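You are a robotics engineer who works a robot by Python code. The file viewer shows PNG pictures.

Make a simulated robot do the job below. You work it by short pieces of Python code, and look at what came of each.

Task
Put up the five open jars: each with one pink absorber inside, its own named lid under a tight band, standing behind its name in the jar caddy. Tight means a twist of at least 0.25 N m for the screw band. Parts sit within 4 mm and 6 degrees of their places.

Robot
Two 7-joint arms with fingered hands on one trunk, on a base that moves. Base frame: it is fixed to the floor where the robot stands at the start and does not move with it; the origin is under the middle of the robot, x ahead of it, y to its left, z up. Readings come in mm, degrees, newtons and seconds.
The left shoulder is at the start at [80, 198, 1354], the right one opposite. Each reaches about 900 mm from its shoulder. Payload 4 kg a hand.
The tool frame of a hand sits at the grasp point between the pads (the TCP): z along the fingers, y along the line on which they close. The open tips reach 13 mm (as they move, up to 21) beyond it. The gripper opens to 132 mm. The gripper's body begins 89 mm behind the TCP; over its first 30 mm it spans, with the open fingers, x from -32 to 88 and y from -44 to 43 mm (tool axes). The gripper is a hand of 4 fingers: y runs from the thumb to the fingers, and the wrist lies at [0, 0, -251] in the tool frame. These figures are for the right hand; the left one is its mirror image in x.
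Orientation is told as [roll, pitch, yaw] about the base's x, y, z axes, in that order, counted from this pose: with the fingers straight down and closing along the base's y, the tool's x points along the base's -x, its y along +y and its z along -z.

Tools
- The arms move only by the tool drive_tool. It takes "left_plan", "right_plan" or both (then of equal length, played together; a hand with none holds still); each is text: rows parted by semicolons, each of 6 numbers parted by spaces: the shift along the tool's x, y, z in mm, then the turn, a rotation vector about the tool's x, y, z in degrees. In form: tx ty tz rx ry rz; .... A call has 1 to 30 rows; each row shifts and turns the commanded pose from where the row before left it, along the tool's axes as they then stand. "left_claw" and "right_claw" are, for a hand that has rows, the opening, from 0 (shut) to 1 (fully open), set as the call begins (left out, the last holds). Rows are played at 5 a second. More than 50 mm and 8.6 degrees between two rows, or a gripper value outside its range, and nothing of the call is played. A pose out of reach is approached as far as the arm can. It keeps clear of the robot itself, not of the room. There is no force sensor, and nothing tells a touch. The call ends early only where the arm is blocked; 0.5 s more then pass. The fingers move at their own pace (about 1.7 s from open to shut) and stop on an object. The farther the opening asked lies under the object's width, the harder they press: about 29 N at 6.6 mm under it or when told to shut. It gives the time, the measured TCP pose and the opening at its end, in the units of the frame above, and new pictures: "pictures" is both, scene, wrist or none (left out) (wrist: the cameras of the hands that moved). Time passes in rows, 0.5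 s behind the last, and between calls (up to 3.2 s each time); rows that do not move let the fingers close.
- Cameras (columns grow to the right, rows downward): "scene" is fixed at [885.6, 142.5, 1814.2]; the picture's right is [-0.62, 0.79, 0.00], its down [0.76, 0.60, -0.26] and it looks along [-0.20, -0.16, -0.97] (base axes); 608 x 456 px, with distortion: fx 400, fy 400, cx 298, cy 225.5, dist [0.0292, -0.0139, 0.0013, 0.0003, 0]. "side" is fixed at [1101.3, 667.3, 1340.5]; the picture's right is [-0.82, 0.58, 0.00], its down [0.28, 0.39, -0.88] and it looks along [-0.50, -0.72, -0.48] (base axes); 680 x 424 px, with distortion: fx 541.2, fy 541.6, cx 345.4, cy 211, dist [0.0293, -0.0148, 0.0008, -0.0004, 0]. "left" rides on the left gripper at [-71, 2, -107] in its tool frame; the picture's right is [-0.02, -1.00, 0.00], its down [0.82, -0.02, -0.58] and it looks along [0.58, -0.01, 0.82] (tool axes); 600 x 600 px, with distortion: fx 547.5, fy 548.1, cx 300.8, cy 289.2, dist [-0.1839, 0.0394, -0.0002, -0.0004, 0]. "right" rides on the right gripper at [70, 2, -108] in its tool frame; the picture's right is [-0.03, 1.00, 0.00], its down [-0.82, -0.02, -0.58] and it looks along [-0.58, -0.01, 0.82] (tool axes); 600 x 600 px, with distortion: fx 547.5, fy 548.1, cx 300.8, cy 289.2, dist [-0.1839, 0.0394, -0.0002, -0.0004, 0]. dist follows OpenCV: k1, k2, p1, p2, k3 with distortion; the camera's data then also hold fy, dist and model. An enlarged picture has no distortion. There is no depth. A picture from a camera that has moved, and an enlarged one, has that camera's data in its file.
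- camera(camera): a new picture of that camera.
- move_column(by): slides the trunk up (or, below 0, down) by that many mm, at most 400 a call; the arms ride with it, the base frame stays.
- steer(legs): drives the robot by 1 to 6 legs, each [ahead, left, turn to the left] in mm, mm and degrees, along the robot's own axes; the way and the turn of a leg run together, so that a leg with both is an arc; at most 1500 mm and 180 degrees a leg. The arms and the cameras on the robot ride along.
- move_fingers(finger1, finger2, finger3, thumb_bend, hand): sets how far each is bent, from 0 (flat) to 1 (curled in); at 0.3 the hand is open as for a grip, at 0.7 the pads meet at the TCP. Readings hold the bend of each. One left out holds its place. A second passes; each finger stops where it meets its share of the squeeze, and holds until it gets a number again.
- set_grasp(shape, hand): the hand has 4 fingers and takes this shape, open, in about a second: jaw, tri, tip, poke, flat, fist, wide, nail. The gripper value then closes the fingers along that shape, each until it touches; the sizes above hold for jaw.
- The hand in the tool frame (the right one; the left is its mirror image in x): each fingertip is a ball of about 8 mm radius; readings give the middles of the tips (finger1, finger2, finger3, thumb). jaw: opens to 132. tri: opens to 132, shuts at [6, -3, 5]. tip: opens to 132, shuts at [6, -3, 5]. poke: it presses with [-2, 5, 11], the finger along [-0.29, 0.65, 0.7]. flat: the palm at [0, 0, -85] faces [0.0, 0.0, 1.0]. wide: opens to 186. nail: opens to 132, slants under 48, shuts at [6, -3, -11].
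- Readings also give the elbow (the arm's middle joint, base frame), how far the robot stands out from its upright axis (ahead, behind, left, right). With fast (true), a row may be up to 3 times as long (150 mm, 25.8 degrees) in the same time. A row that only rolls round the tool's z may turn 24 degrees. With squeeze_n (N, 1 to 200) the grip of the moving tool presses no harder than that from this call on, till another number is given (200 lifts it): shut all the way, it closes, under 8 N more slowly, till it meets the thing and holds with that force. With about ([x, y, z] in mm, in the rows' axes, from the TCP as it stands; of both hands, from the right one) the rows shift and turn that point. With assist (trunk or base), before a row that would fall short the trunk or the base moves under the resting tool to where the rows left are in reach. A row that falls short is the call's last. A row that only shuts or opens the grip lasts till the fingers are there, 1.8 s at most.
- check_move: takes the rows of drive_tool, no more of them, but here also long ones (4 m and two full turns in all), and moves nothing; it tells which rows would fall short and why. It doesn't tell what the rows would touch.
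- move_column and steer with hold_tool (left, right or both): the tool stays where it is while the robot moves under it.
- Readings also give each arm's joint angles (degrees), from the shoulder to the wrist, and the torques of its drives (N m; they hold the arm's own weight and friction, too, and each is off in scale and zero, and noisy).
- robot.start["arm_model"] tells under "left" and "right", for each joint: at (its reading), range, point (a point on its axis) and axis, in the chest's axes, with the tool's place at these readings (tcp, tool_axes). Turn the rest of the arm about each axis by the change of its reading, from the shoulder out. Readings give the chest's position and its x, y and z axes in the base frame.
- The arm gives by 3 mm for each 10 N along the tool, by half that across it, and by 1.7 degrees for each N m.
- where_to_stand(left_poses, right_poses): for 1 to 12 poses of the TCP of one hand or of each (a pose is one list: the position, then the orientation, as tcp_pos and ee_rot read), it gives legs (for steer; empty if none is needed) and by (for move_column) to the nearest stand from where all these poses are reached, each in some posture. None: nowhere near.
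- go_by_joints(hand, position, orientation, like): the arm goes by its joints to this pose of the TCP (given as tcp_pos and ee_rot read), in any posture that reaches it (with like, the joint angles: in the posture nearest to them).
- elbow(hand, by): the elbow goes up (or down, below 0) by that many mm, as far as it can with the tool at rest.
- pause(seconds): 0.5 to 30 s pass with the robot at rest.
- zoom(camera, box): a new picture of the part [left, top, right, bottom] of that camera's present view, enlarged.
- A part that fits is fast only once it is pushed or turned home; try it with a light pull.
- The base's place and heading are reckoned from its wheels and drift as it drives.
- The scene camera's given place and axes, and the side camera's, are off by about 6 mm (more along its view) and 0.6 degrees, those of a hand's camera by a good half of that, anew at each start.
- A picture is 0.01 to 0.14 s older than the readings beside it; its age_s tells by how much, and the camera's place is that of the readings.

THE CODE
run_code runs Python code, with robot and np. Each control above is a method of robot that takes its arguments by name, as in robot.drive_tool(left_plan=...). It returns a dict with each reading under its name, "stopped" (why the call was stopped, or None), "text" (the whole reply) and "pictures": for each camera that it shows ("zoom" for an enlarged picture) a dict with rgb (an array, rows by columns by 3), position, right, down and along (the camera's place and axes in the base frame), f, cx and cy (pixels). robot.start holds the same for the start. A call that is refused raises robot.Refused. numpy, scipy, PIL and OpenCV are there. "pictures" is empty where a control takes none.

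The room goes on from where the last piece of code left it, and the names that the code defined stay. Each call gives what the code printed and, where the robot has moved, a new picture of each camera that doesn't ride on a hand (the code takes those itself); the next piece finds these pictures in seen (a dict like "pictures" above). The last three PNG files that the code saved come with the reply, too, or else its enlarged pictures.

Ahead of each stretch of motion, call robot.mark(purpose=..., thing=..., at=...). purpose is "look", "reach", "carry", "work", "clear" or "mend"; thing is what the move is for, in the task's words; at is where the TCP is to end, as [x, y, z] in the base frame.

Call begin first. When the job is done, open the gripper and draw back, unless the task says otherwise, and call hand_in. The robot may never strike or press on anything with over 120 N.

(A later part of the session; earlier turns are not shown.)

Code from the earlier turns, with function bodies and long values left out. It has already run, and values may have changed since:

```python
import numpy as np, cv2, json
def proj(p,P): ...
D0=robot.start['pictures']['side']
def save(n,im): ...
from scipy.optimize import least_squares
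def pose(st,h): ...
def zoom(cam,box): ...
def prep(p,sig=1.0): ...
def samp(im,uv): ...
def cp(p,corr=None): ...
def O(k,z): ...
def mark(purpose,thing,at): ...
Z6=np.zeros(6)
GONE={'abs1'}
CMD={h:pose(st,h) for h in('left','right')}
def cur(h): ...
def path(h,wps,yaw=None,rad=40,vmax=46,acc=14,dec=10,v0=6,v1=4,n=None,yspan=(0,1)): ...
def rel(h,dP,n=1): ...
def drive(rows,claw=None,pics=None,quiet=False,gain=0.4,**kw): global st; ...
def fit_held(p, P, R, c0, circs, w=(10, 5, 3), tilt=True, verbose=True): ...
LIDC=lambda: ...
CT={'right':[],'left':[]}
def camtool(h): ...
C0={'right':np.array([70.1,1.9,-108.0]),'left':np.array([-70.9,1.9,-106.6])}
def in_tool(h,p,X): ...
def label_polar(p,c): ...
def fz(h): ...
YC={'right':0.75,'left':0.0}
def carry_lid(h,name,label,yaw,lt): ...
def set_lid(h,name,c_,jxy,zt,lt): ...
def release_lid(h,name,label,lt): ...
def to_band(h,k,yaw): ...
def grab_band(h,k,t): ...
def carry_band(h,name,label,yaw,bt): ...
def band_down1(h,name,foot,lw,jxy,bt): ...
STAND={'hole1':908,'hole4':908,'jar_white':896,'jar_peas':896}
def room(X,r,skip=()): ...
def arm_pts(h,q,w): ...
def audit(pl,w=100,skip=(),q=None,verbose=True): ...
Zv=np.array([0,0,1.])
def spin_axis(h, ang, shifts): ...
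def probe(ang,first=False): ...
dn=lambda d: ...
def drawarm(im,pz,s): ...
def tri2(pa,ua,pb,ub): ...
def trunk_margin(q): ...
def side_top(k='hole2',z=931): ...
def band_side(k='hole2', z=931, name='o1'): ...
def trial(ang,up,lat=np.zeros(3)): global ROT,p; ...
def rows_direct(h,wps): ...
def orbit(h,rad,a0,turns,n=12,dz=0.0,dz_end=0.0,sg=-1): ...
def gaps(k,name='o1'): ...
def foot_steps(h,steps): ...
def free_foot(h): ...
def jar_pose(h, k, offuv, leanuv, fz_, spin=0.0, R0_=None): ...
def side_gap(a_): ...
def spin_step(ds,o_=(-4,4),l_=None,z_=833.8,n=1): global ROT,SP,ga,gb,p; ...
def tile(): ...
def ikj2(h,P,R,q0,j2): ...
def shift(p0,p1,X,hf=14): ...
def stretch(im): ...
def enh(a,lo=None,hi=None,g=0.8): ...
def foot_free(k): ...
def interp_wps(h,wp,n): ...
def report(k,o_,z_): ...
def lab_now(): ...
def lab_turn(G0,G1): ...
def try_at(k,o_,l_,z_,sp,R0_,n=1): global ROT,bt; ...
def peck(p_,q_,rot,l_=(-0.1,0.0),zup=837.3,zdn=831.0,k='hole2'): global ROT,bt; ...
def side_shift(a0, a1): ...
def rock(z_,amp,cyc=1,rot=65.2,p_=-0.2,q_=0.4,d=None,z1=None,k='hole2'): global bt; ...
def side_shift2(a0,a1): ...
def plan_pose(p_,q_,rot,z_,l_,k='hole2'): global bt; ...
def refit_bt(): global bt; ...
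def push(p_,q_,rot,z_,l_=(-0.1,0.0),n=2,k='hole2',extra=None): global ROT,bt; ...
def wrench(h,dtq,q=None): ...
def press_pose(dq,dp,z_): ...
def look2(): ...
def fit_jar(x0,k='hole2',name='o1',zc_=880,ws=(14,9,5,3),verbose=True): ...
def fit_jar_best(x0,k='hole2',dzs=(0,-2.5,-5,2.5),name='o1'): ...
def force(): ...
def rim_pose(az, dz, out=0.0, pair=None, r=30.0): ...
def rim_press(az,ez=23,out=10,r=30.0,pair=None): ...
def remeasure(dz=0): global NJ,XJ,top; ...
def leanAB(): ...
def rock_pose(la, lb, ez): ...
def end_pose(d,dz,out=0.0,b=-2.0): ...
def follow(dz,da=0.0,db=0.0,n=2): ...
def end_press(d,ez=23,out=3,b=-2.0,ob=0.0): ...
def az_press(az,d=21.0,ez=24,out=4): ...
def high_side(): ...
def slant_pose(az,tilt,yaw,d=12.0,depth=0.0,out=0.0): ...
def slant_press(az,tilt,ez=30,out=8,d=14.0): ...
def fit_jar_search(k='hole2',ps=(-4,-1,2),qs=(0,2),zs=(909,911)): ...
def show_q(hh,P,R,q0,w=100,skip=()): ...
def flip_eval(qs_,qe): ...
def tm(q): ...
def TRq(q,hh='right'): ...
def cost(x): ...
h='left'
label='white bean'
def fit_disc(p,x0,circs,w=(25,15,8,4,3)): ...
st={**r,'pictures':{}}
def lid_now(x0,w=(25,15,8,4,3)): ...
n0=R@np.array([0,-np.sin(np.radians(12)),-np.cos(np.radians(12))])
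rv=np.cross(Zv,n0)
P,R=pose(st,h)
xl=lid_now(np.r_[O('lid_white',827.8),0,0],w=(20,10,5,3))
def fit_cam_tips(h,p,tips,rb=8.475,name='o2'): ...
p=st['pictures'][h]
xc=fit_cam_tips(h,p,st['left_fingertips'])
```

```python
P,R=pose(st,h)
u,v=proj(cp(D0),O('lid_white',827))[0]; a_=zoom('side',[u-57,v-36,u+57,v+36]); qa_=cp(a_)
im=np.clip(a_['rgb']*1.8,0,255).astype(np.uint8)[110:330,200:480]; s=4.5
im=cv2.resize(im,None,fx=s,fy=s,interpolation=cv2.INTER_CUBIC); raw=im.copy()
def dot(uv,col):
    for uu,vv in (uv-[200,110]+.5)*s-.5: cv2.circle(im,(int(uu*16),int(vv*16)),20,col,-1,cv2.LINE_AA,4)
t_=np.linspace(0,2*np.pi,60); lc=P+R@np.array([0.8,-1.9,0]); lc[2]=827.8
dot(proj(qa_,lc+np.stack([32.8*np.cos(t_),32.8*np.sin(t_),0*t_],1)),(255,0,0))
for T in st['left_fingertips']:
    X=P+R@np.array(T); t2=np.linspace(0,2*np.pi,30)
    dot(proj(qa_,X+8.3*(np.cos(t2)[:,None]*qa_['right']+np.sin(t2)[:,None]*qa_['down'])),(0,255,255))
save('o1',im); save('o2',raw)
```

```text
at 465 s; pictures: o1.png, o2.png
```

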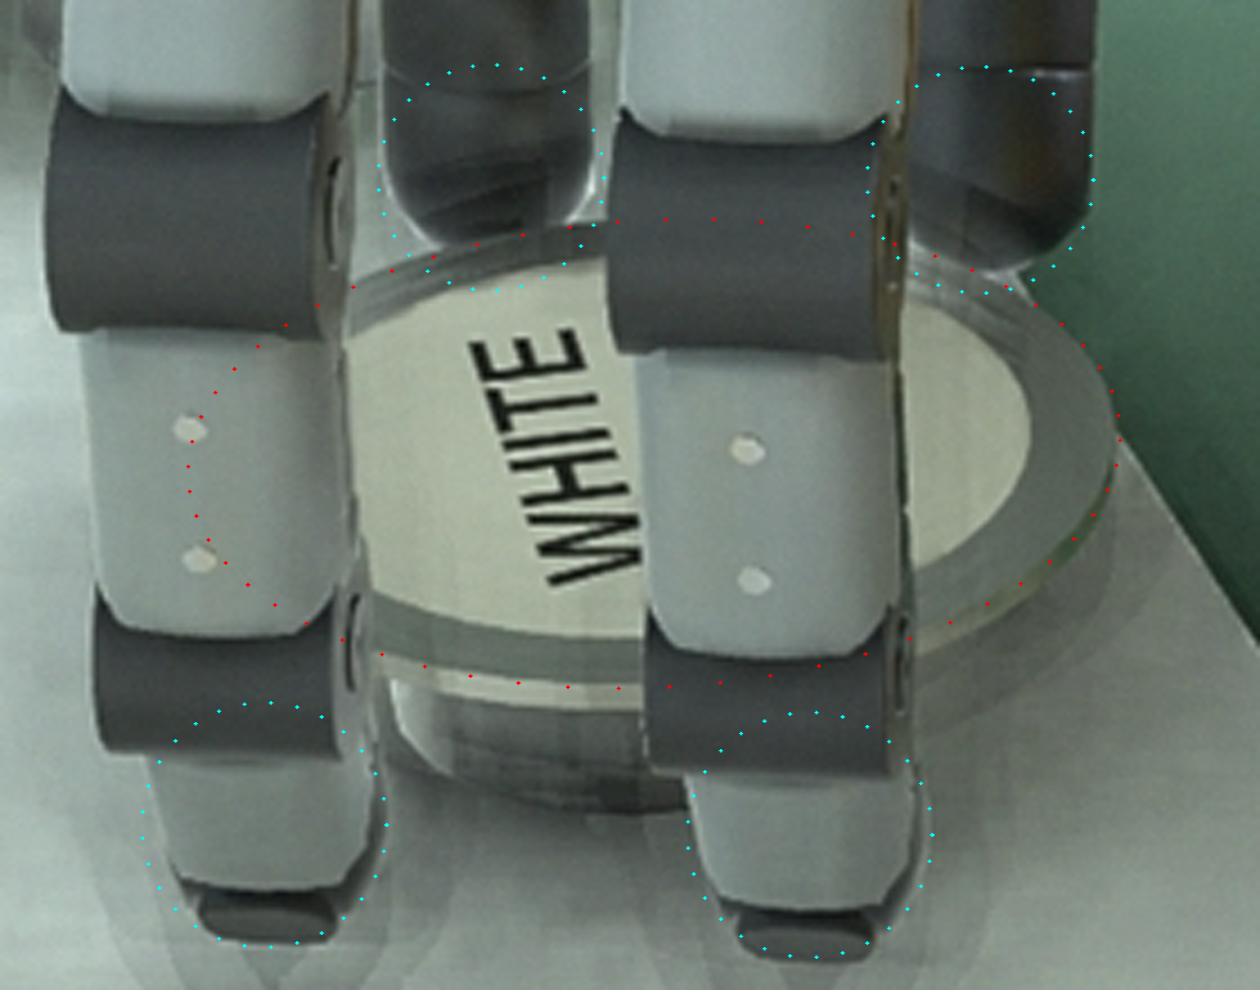

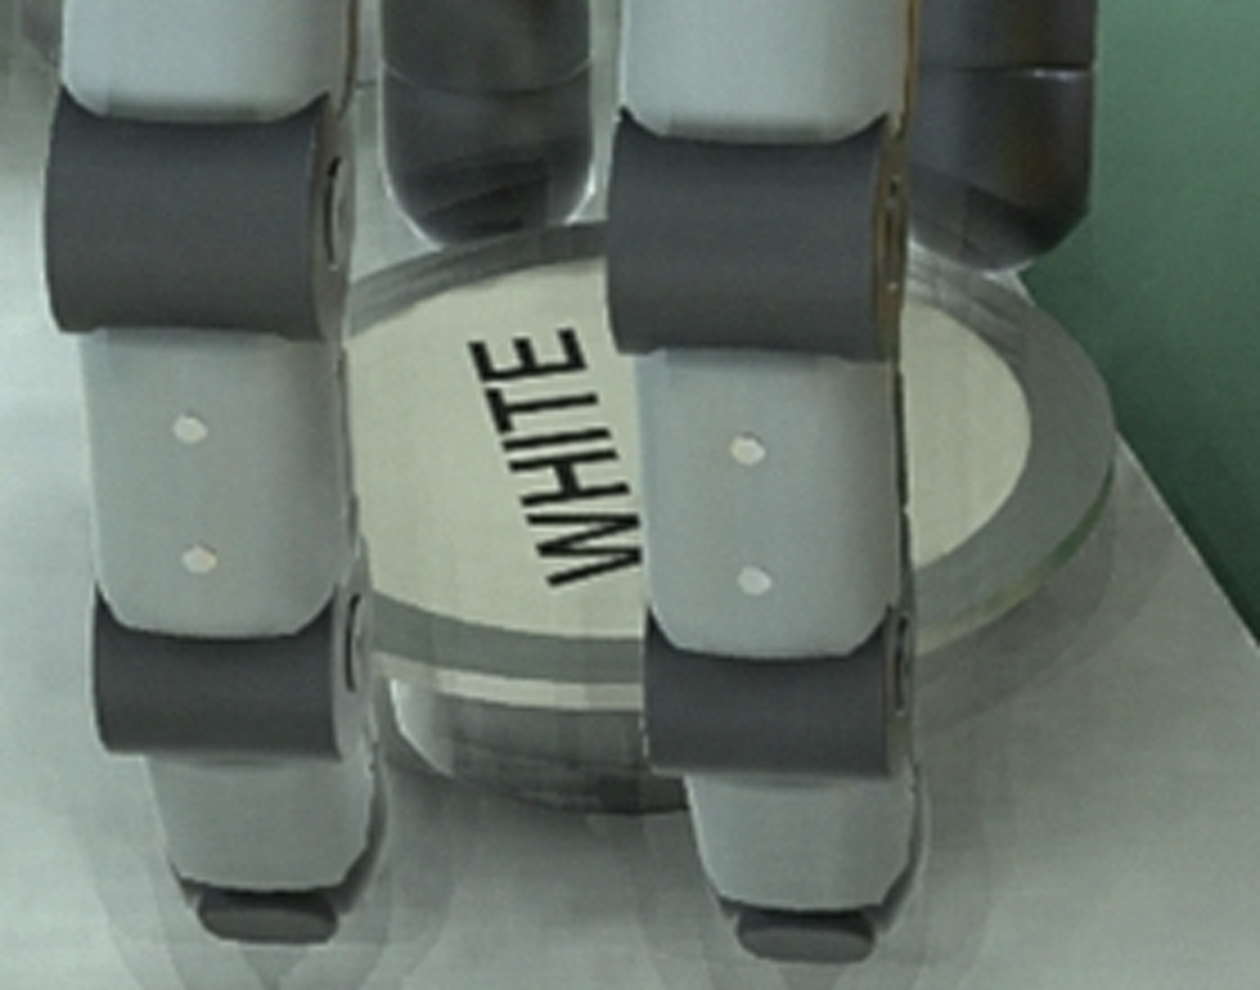

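```python
mark('reach','white bean lid',O('lid_white',831))
drive({h:[np.array([0.7,-1.7,0.2,0,0,0])]},gain=0.2,quiet=True)
drive({h:[Z6]*2},claw={h:0},squeeze_n=6,gain=0.2,pics='wrist')
p=st['pictures'][h]; camtool(h); ct,nt,c_,im=fit_held(p,*pose(st,h),O('lid_white',827),LIDC()); save('o2',im)
lt=in_tool(h,p,c_); print('lid in tool',lt,st['left_grip_width'])
```

```text
left meas-cmd [ 0.1  -0.58  0.71] [-0.03 -0.04  0.02]
left uvz [672.7   63.42 831.9 ] rpy [  0.    -0.1  -24.88] w 50.9 q [-42.8, -8.5, 66.9, 29.4, 33.7, -106.1, 141.3] 
   tq [0.46, 11.64, 13.33, 5.92, -0.13, -0.03, 0.01] tips [[-18.3, 33.8, 6.0], [18.1, 33.8, 4.7], [18.3, -33.3, 5.0], [-18.9, -33.3, 5.5]]
clock 467.4 stopped None chest z 1354.5
held: centre in tool [0.64 0.37 5.1 ] tilt in tool (deg) [0.14 0.09] world [ 667.05 -105.42  826.79] world tilt [-0.13  0.22] med px 0.27 n 130
lid in tool [0.4  0.82 3.84] 50.9
at 467 s; pictures: scene, side, o2.png
```

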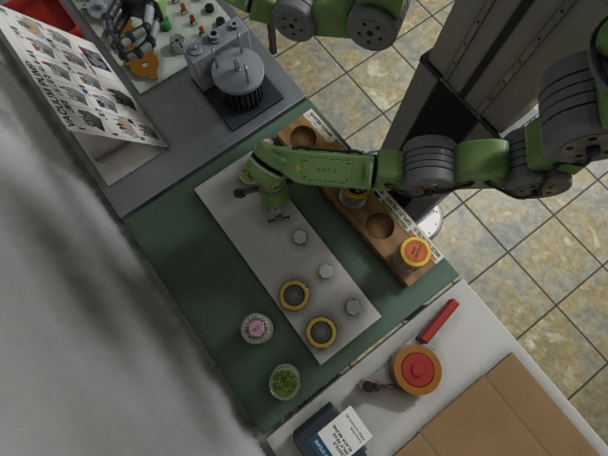

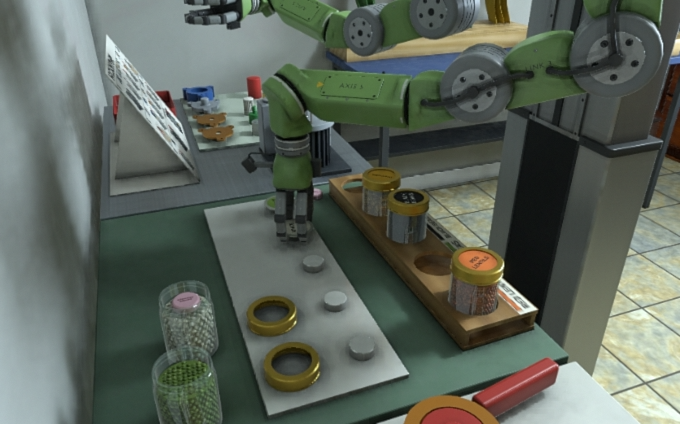

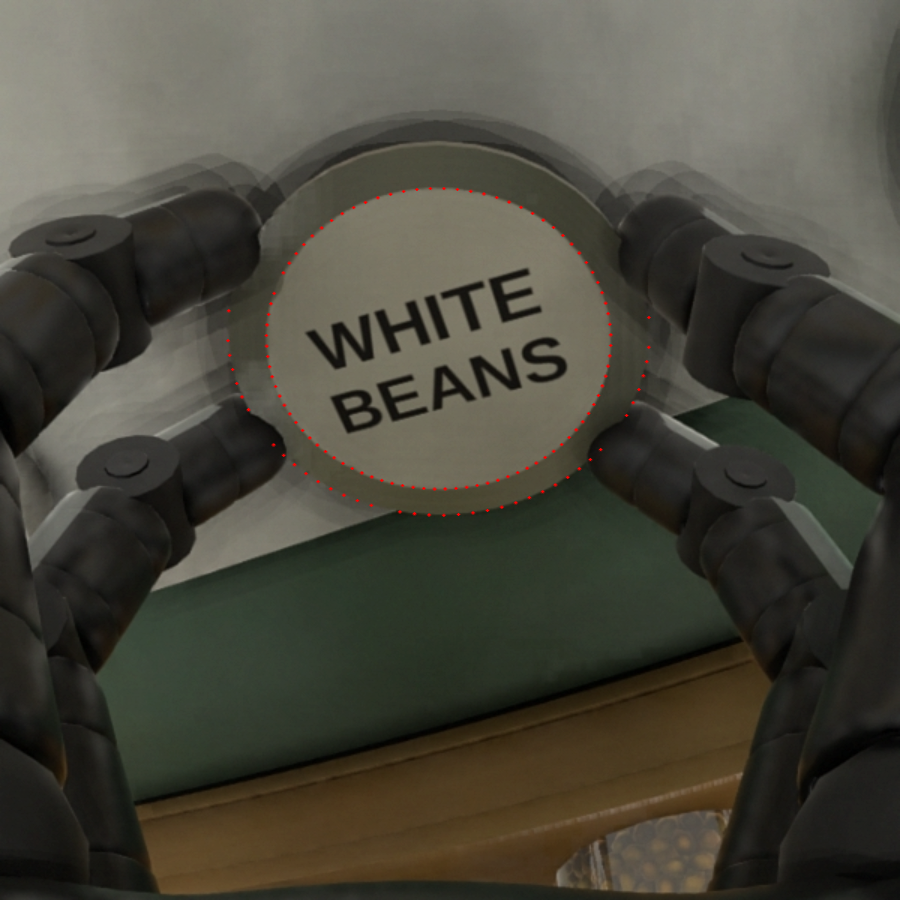

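```python
GONE.add('lid_white'); YC['left']=0.6
P=CMD[h][0]; J=O('jar_white',0); d=(J-P)*[1,1,0]; d/=np.linalg.norm(d)
pl=path(h,[P+[0,0,85],J-115*d+[0,0,940],J+[0,0,940],J+[0,0,914]],yaw=0,rad=[60,80,20],yspan=(0.15,0.95),v0=4,acc=9,v1=2.5,dec=6,vmax=42)
qs_=audit(pl,w=52,skip=('jar_white',)); print([trunk_margin(q) for q in qs_],[round(q[6]) for q in qs_])
assert min(trunk_margin(q) for q in qs_)>=8
c_,jxy,zt=carry_lid(h,'white',label,0,lt)
```

```text
left n 15 end q [  -7.   25.   50.   17.   37. -112.  133.] err 0.0 {'jar_peas': (52, 14), 'wall': (56, 13)}
[94, 94, 94, 91, 84, 79, 80, 89, 104, 122, 138, 153, 162, 164, 164] [142, 143, 146, 149, 147, 145, 142, 140, 137, 135, 134, 133, 133, 133, 133]
left meas-cmd [ 0.63 -1.05  0.1 ] [ 0.15  0.17 -0.18]
left uvz [892.93 294.34 914.1 ] rpy [ 0.1   0.2  -0.18] w 50.9 q [-7.4, 25.5, 49.4, 17.0, 36.7, -112.4, 133.8] 
   tq [0.46, 17.45, 13.85, 5.87, -0.09, -0.11, -0.02] tips [[-18.4, 34.0, 4.7], [18.0, 32.6, 4.7], [18.3, -33.3, 5.0], [-18.9, -33.3, 5.5]]
clock 470.8 stopped None chest z 1353.8
left rows 15 err [ 0.63 -1.05  0.1 ]
held: centre in tool [-0.12  1.33  3.64] tilt in tool (deg) [-0.08  0.07] world [938.54  63.97 910.46] world tilt [ 0.26 -0.1 ] med px 0.28 n 135
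jar_white seen at [937.3   65.47] shift [0.01 0.83] [('jar_white:side', 28, 0.21), ('jar_white:near', 24, 0.19)]
lid - jar [ 1.24 -1.51] lid top 910.4611166282763 910.3582099600779
at 471 s; pictures: scene, side, o1.png
```

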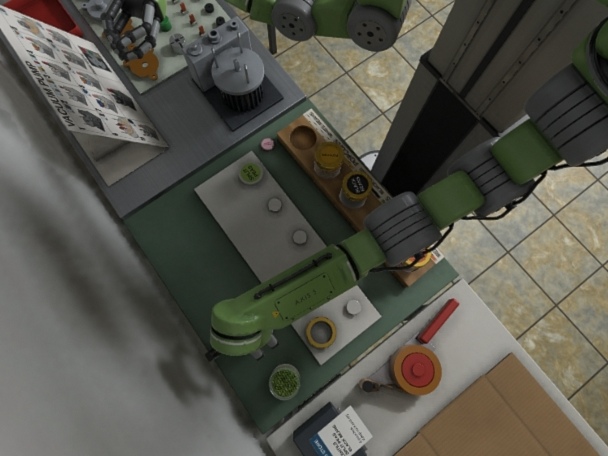

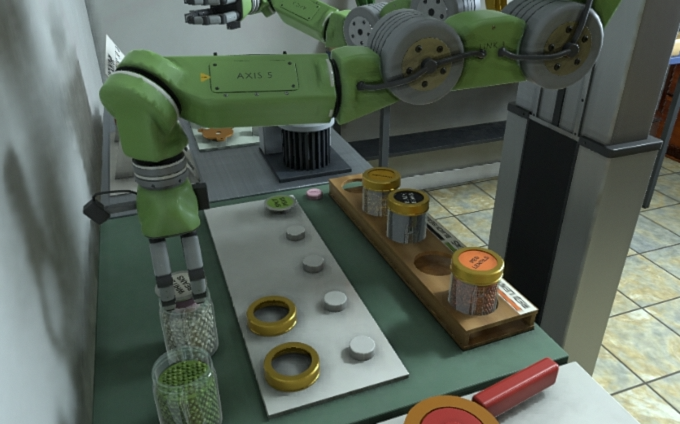

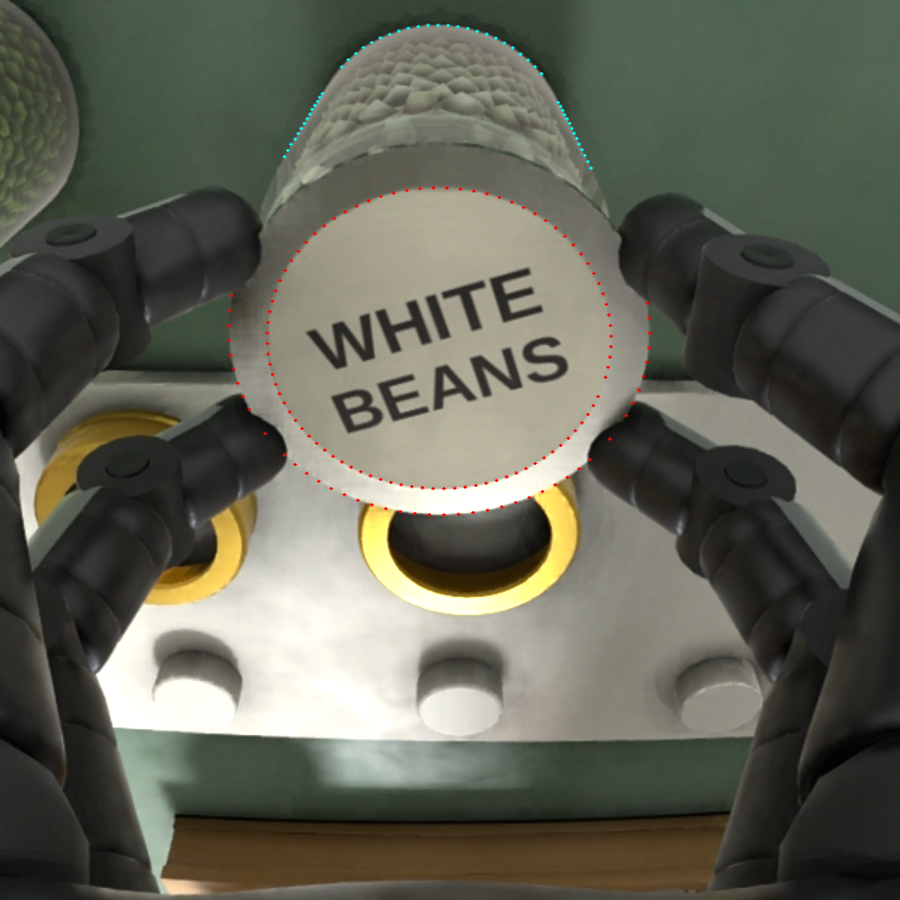

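```python
z0=fz(h)
c_,jxy,zt=set_lid(h,'white',c_,jxy,zt,lt)
u,v=proj(cp(D0),O('jar_white',890))[0]; p=zoom('side',[u-57,v-36,u+57,v+36]); save('o3',cv2.resize(np.clip(p['rgb']*1.8,0,255).astype(np.uint8),None,fx=1.5,fy=1.5,interpolation=cv2.INTER_CUBIC))
```

```text
left meas-cmd [ 0.65 -0.46  1.42] [ 0.09  0.1  -0.11]
left uvz [891.66 295.66 902.9 ] rpy [ 0.1   0.2  -0.18] w 50.8 q [-7.3, 25.3, 47.9, 17.4, 35.7, -110.4, 132.7] 
   tq [0.11, 17.21, 13.25, 6.07, -0.02, -0.09, -0.01] tips [[-18.4, 34.0, 4.7], [18.0, 32.6, 4.7], [18.3, -33.3, 5.0], [-18.9, -33.3, 5.5]]
clock 472.0 stopped None chest z 1353.8
held: centre in tool [-0.26  1.11  5.44] tilt in tool (deg) [0.02 0.02] world [937.72  65.32 897.46] world tilt [ 0.15 -0.12] med px 0.24 n 129
jar_white seen at [937.64  65.31] shift [0.35 0.67] [('jar_white:side', 28, 0.28), ('jar_white:near', 24, 0.19)]
lid - jar [0.08 0.01] lid top 897.4625574287504 898.2589303603149
at 472 s; pictures: scene, side, o1.png, o3.png
```

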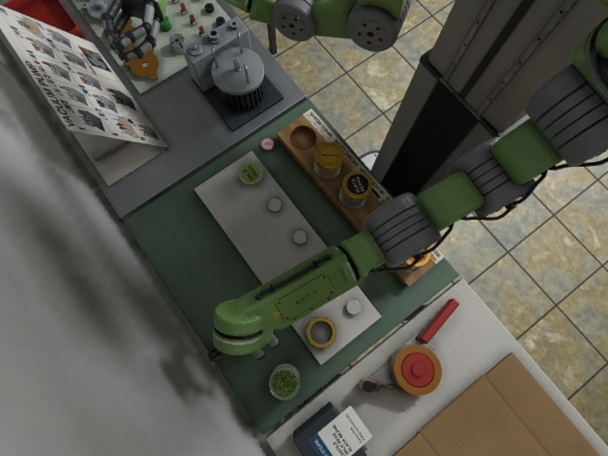

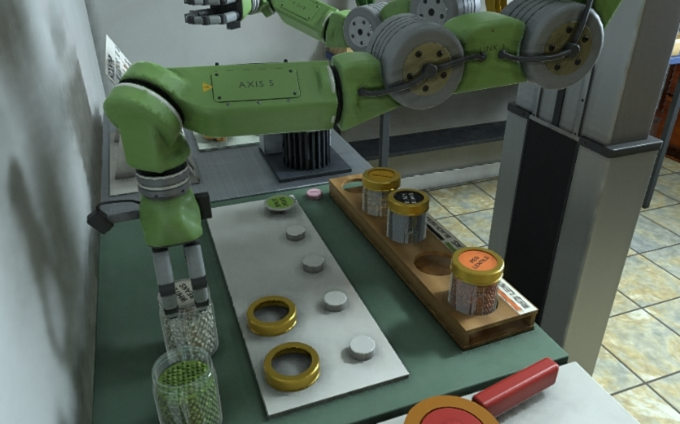

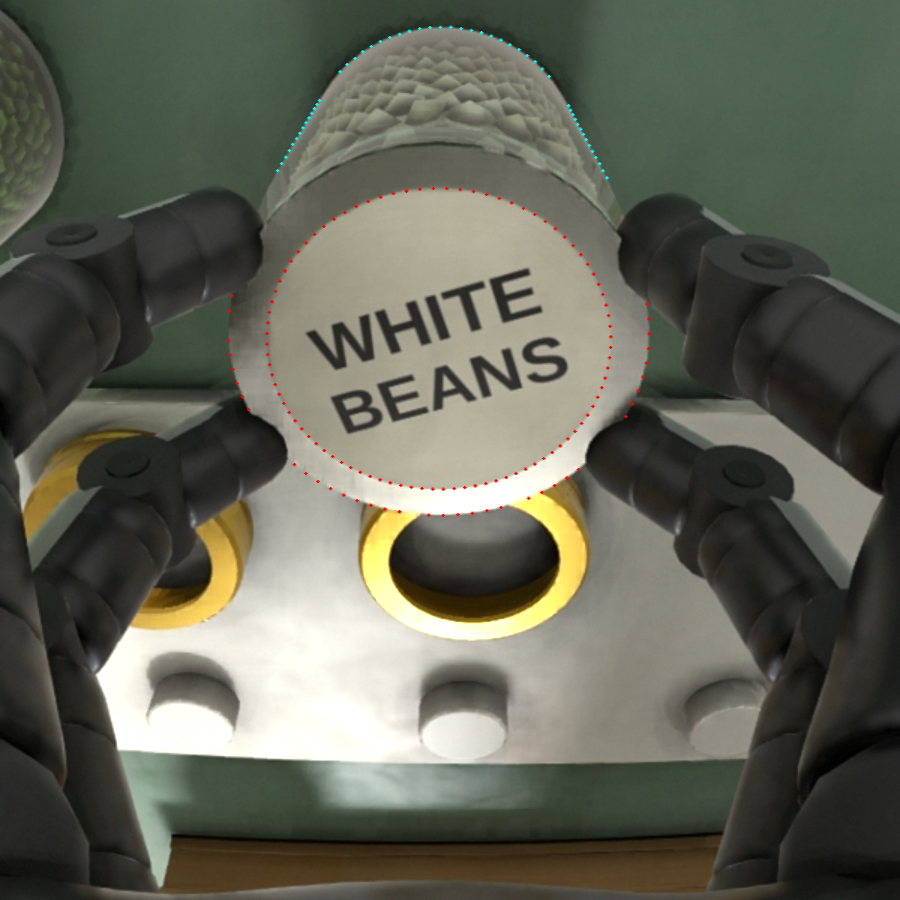

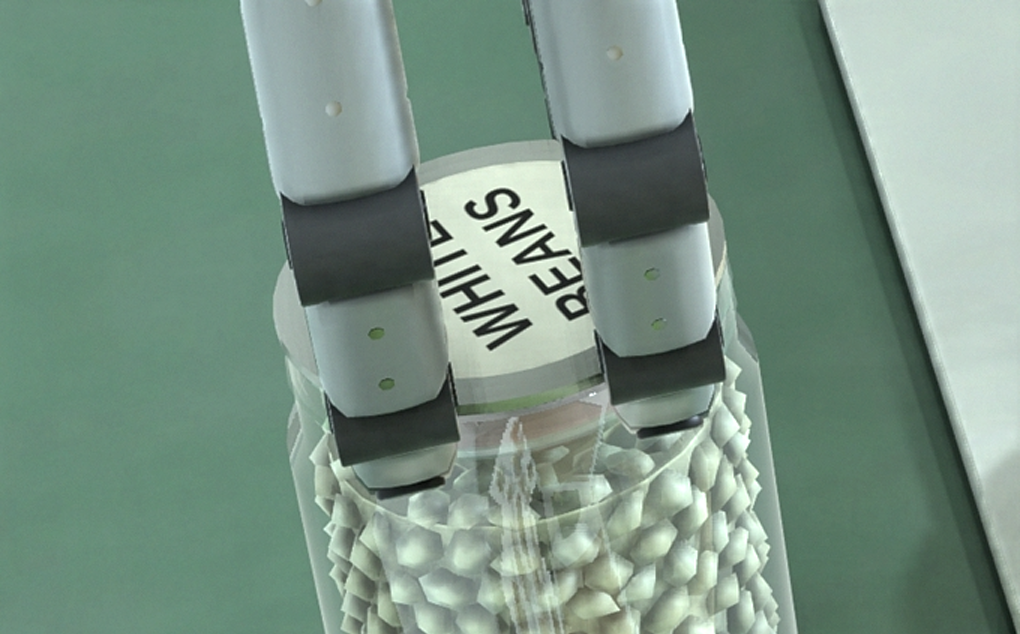

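```python
c_,jxy=release_lid(h,'white',label,lt)
print(st['left_grip_width'],st['left_fingertips'])
G=label_polar(st['pictures'][h],c_)
u,v=proj(cp(D0),O('jar_white',890))[0]; p=zoom('side',[u-57,v-36,u+57,v+36]); save('o3',cv2.resize(np.clip(p['rgb']*1.8,0,255).astype(np.uint8),None,fx=1.5,fy=1.5,interpolation=cv2.INTER_CUBIC))
```

```text
held: centre in tool [-0.32  1.08  5.78] tilt in tool (deg) [0.11 0.07] world [937.66  65.28 896.72] world tilt [ 0.08 -0.05] med px 0.25 n 141
jar_white seen at [937.66  65.33] shift [0.37 0.69] [('jar_white:side', 28, 0.28), ('jar_white:near', 24, 0.19)]
lid - jar [ 0.   -0.05] lid top 896.7178840310766 897.6865936614781
67.5 [[-18.3, 42.2, 5.8], [18.4, 41.1, 5.3], [18.5, -42.4, 4.5], [-18.8, -41.6, 4.9]]
at 473 s; pictures: scene, side, o2.png, o3.png
```

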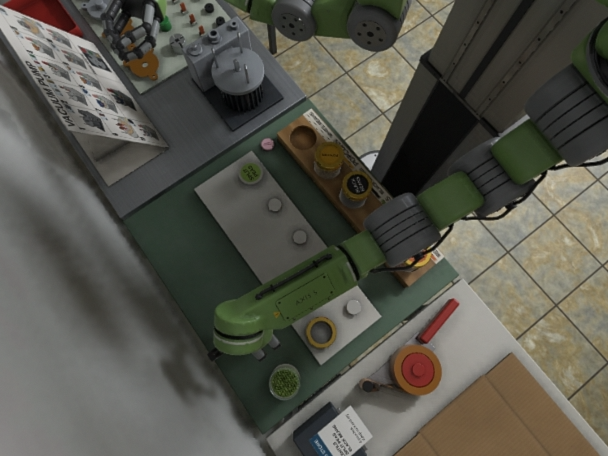

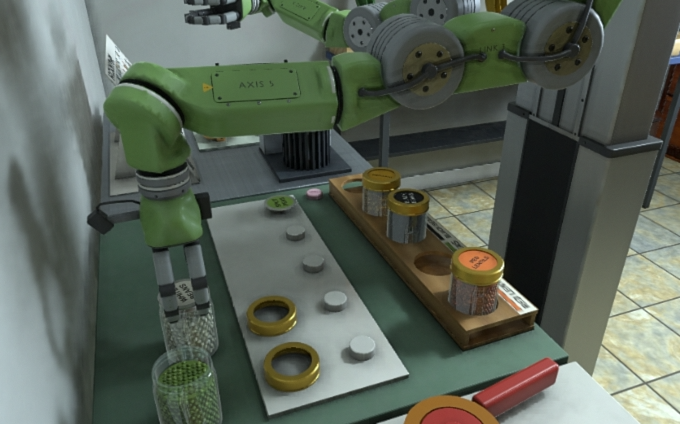

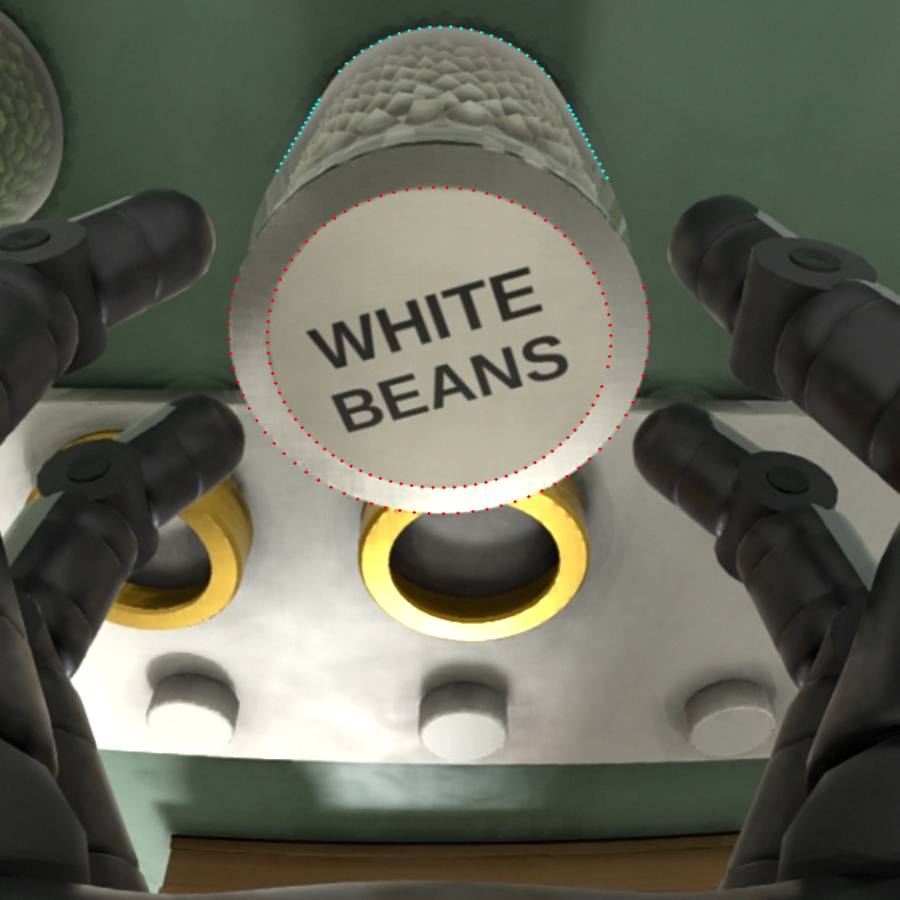

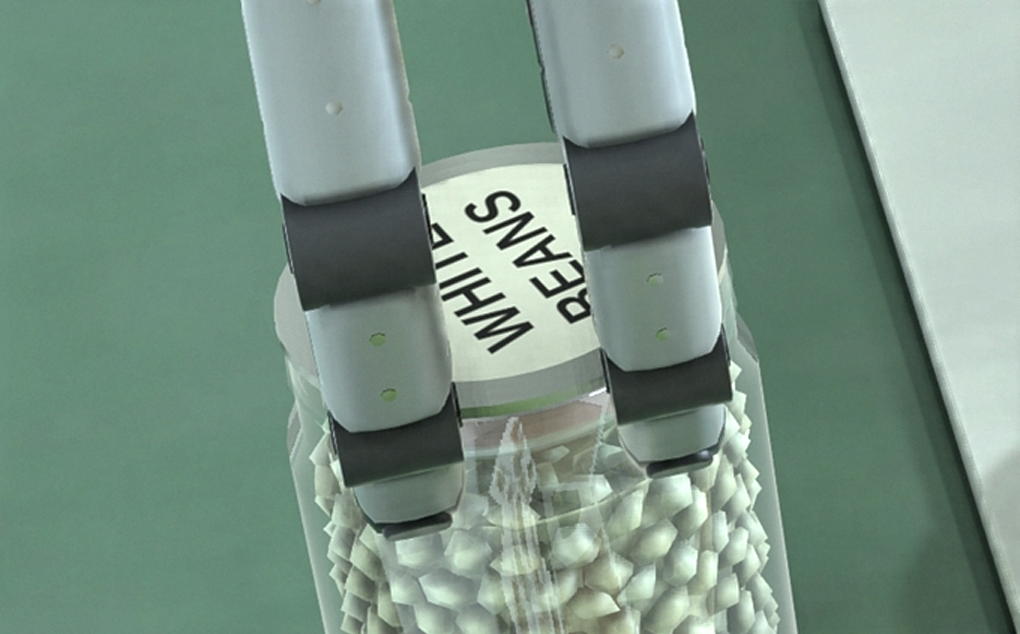

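```python
STAND['jar_white']=898
P=CMD[h][0]; B=O('band3',0)
pl=path(h,[P+[0,0,36],B+[0,0,936],B+[0,0,860],B+[0,0,825]],yaw=15,rad=[18,50,1],v0=5,acc=10,v1=3,dec=8,yspan=(0.25,0.9))
qs_=audit(pl,w=80); print([trunk_margin(q) for q in qs_],[round(q[6]) for q in qs_])
print([round(room(*arm_pts(h,q,80))['jar_white']) for q in qs_])
```

```text
left n 10 end q [ -11.  -10.   68.   30.   33. -105.  149.] err 0.0 {'jar_white': (6, 0), 'jar_peas': (38, 0), 'wall': (57, 0)}
[163, 160, 135, 100, 65, 57, 60, 63, 65, 66] [133, 135, 139, 144, 148, 148, 148, 148, 149, 149]
[6, 19, 25, 33, 56, 61, 59, 38, 25, 18]
at 473 s; pictures: none, as the robot has not moved
```

```python
t,xy=to_band(h,'band3',15)
```

```text
left meas-cmd [ 0.84  0.54 -0.8 ] [-0.1  -0.1   0.22]
left uvz [775.24 284.62 859.2 ] rpy [-0.1  -0.1  15.22] w 79.8 q [-10.7, -12.0, 71.8, 31.4, 36.1, -111.0, 151.5] 
   tq [0.32, 11.7, 13.19, 6.17, -0.16, 0.05, -0.07] tips [[-17.9, 47.7, 6.4], [17.8, 47.7, 5.8], [17.8, -47.2, 4.6], [-17.9, -47.9, 4.4]]
clock 475.6 stopped None chest z 1358.0
left rows 9 err [ 0.84  0.54 -0.8 ]
band3 seen at [820.92  81.65] shift [ 0.06 -0.42] [('band3:in', 51, 0.06), ('band3:near', 17, 0.3), ('band3:far', 34, 0.49)]
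band3 in tool [ 0.83  0.78 33.05]
at 476 s; pictures: scene, side, o1.png
```

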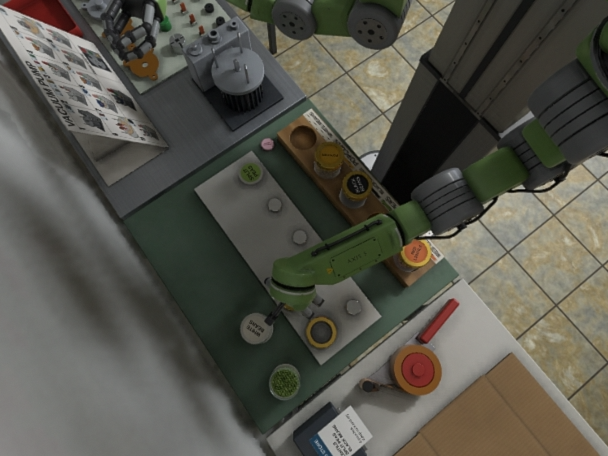

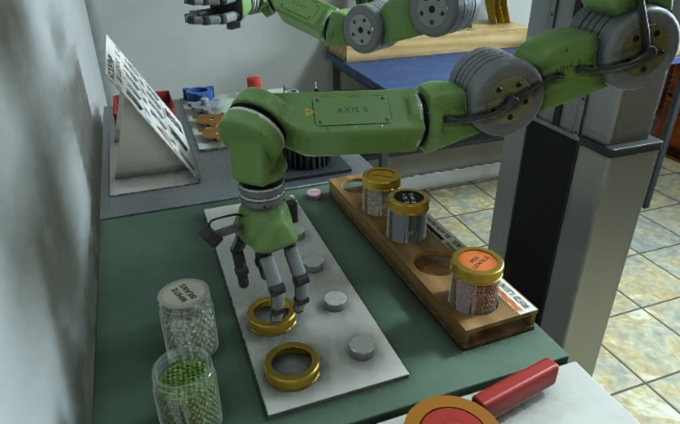

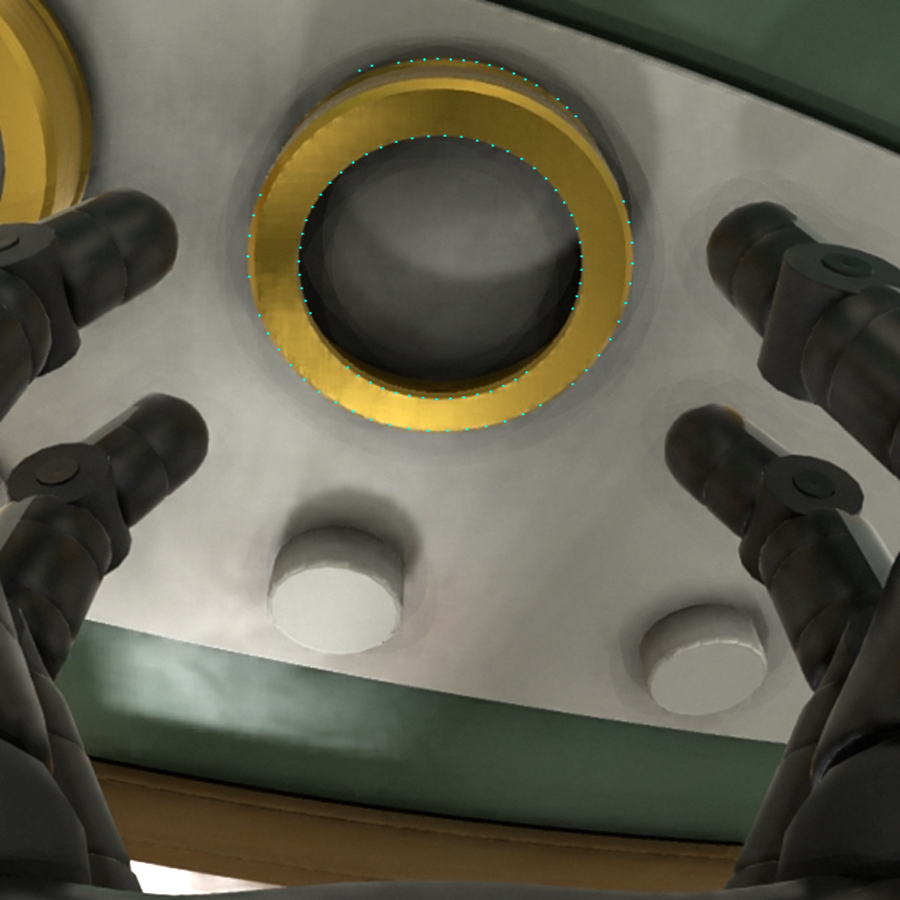

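```python
t2=t.copy(); t2[0]-=0.5
bt=grab_band(h,'band3',t2)
```

```text
left meas-cmd [-0.24  0.11  0.39] [-0.07 -0.04  0.02]
left uvz [774.08 284.33 825.7 ] rpy [-0.1  -0.1  15.12] w 57.4 q [-10.7, -10.0, 66.2, 30.7, 33.1, -104.9, 148.4] 
   tq [0.2, 11.53, 13.43, 5.94, -0.12, -0.06, -0.03] tips [[-17.9, 36.6, 4.5], [18.0, 37.3, 5.1], [18.2, -36.0, 4.8], [-19.4, -35.3, 4.7]]
clock 478.3 stopped None chest z 1358.0
held: centre in tool [ 0.3   0.51 -0.68] tilt in tool (deg) [ 0.08 -0.27] world [820.19  83.11 826.38] world tilt [-0.18 -0.17] med px 0.33 n 90
band in tool [ 0.33  1.01 -1.11]
at 478 s; pictures: scene, side, o3.png
```

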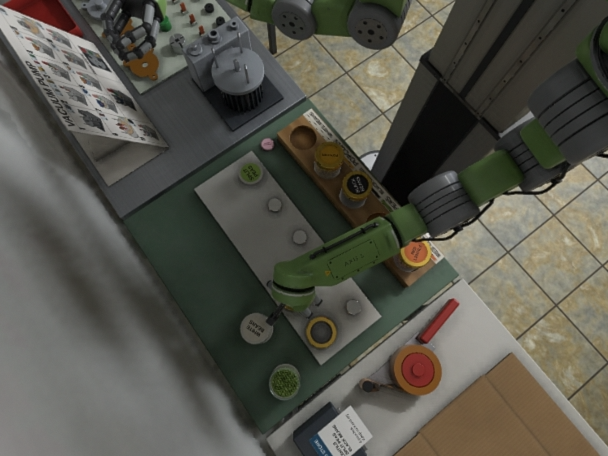

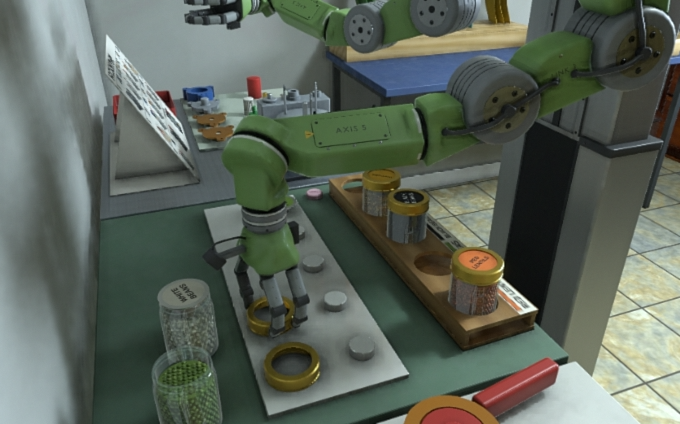

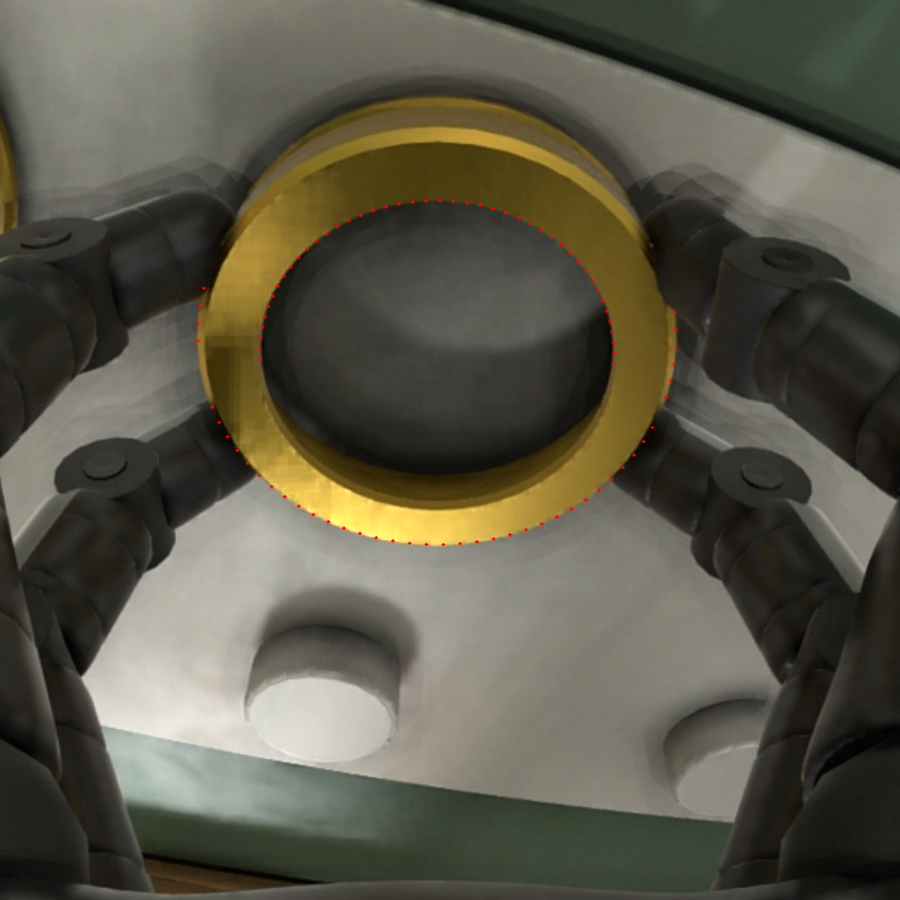

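```python
foot,lw,jxy,zt=carry_band(h,'white',label,30,bt)
```

```text
left meas-cmd [ 0.12 -1.56 -0.59] [ 0.12 -0.07 -0.18]
left uvz [892.96 293.83 919.3 ] rpy [ 0.1  -0.1  29.82] w 56.9 q [-7.5, 24.9, 52.1, 14.7, 36.3, -111.6, 163.4] 
   tq [0.2, 17.55, 13.85, 6.34, -0.1, 0.04, -0.04] tips [[-17.9, 36.6, 4.5], [18.0, 37.3, 5.1], [18.0, -34.7, 5.1], [-19.3, -35.4, 4.0]]
clock 481.2 stopped None chest z 1354.3
left rows 12 err [ 0.12 -1.56 -0.59]
held: centre in tool [-0.41  1.12 -1.39] tilt in tool (deg) [ 0.28 -0.04] world [938.1   63.39 920.69] world tilt [-0.33 -0.23] med px 0.22 n 95
jar_white seen at [937.5   63.92] shift [ 0.21 -0.72] [('jar_white:side', 28, 0.2), ('jar_white:near', 24, 0.1)]
lid [937.58  63.77 898.11] tilt [-0.  0.] med px 0.03
lid-jar [ 0.08 -0.15] lid - band foot [-0.62  0.31] jar - band foot [-0.7   0.46] band top 920.6919907088877 920.5534028831004
at 481 s; pictures: scene, side, o1.png, o2.png
```

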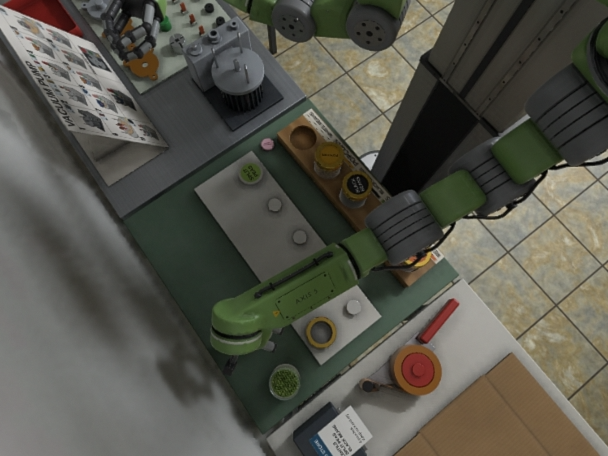

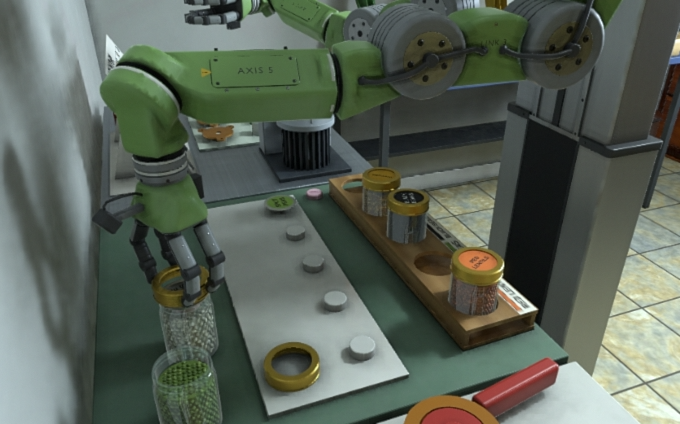

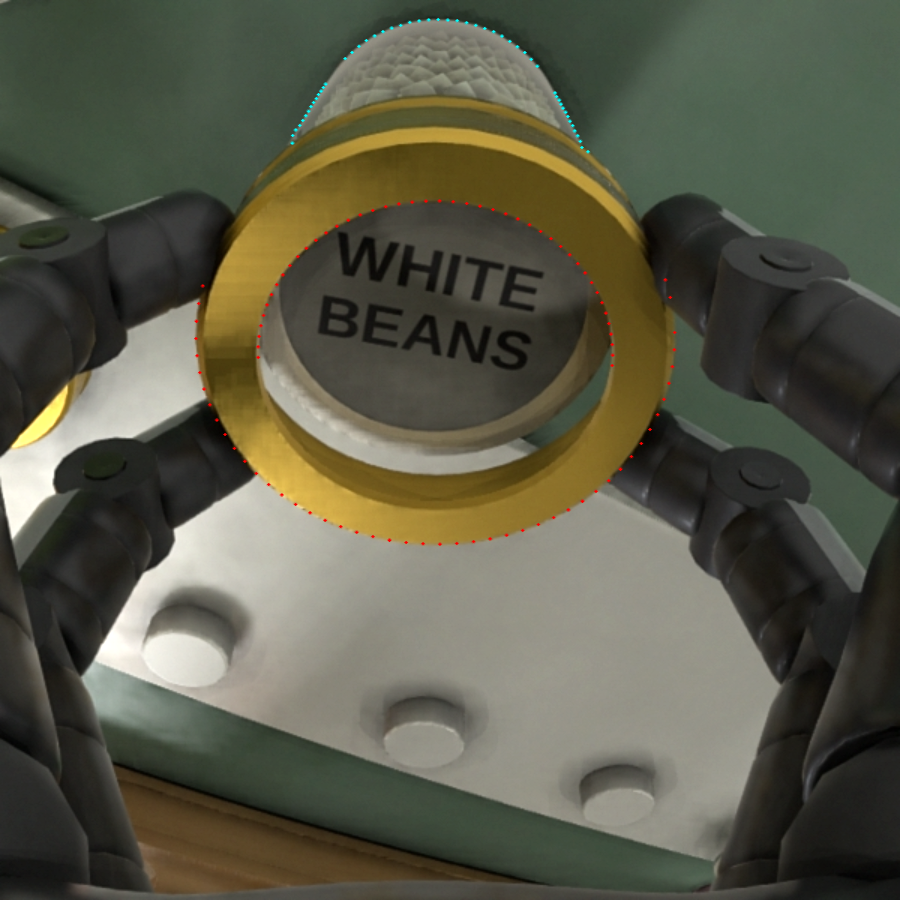

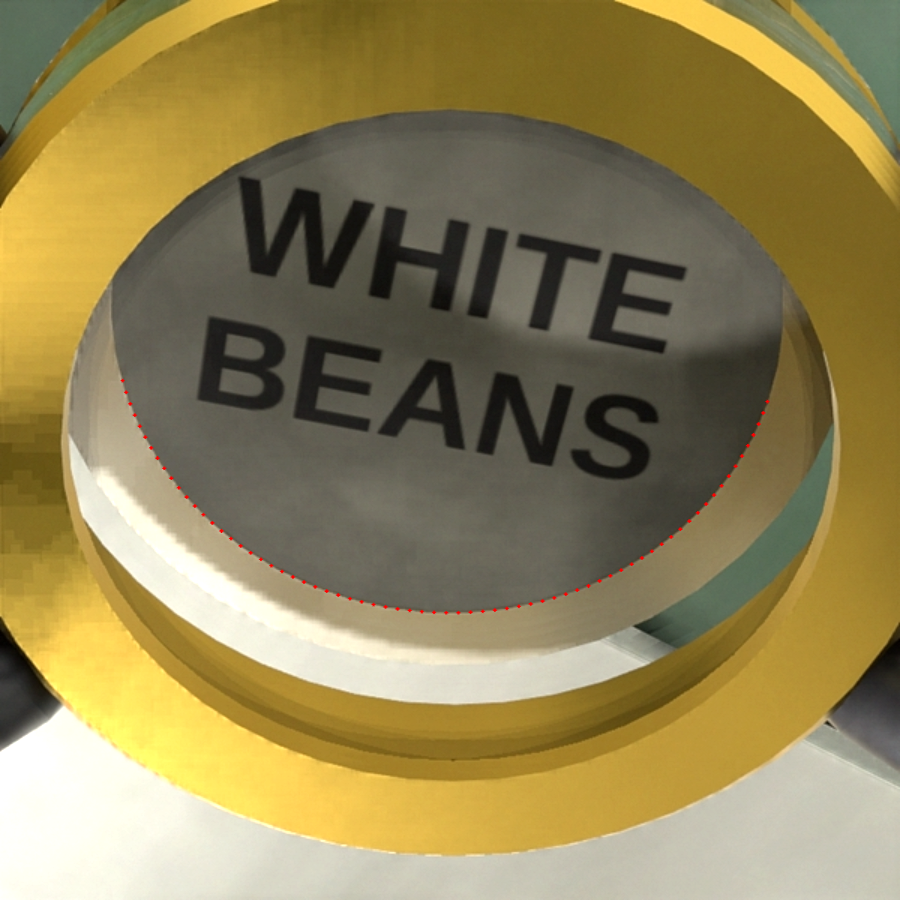

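```python
foot,lw,jxy,zt=band_down1(h,'white',foot,lw,jxy,bt)
print('band top over lid',foot[2]+18.5-lw[2])
```

```text
left meas-cmd [ 0.19 -0.67  1.43] [-0.02 -0.07 -0.01]
left uvz [892.33 294.29 912.  ] rpy [ 0.   -0.1  29.92] w 56.8 q [-7.4, 24.8, 50.9, 14.9, 35.6, -110.2, 162.6] 
   tq [0.06, 17.33, 13.81, 6.42, -0.11, 0.02, -0.02] tips [[-17.9, 36.6, 4.5], [18.0, 37.3, 5.1], [18.0, -34.7, 5.1], [-18.7, -36.1, 4.7]]
clock 482.7 stopped None chest z 1354.3
give 1.8 dtq [-0.14 -0.22 -0.04  0.08 -0.01 -0.02  0.02]
held: centre in tool [0.44 1.28 0.07] tilt in tool (deg) [ 0.21 -0.11] world [936.73  63.92 911.93] world tilt [-0.27 -0.19] med px 0.27 n 96
jar_white seen at [936.64  63.96] shift [-0.65 -0.69] [('jar_white:side', 27, 0.2), ('jar_white:near', 24, 0.09)]
lid [936.83  63.88 898.35] tilt [0.12 0.03] med px 0.02
lid-jar [ 0.19 -0.08] lid - band foot [ 0.01 -0.1 ] jar - band foot [-0.17 -0.02] band top 911.9296617457995 912.5222384015563
band top over lid 13.576121540612007
at 483 s; pictures: scene, side, o1.png, o2.png
```

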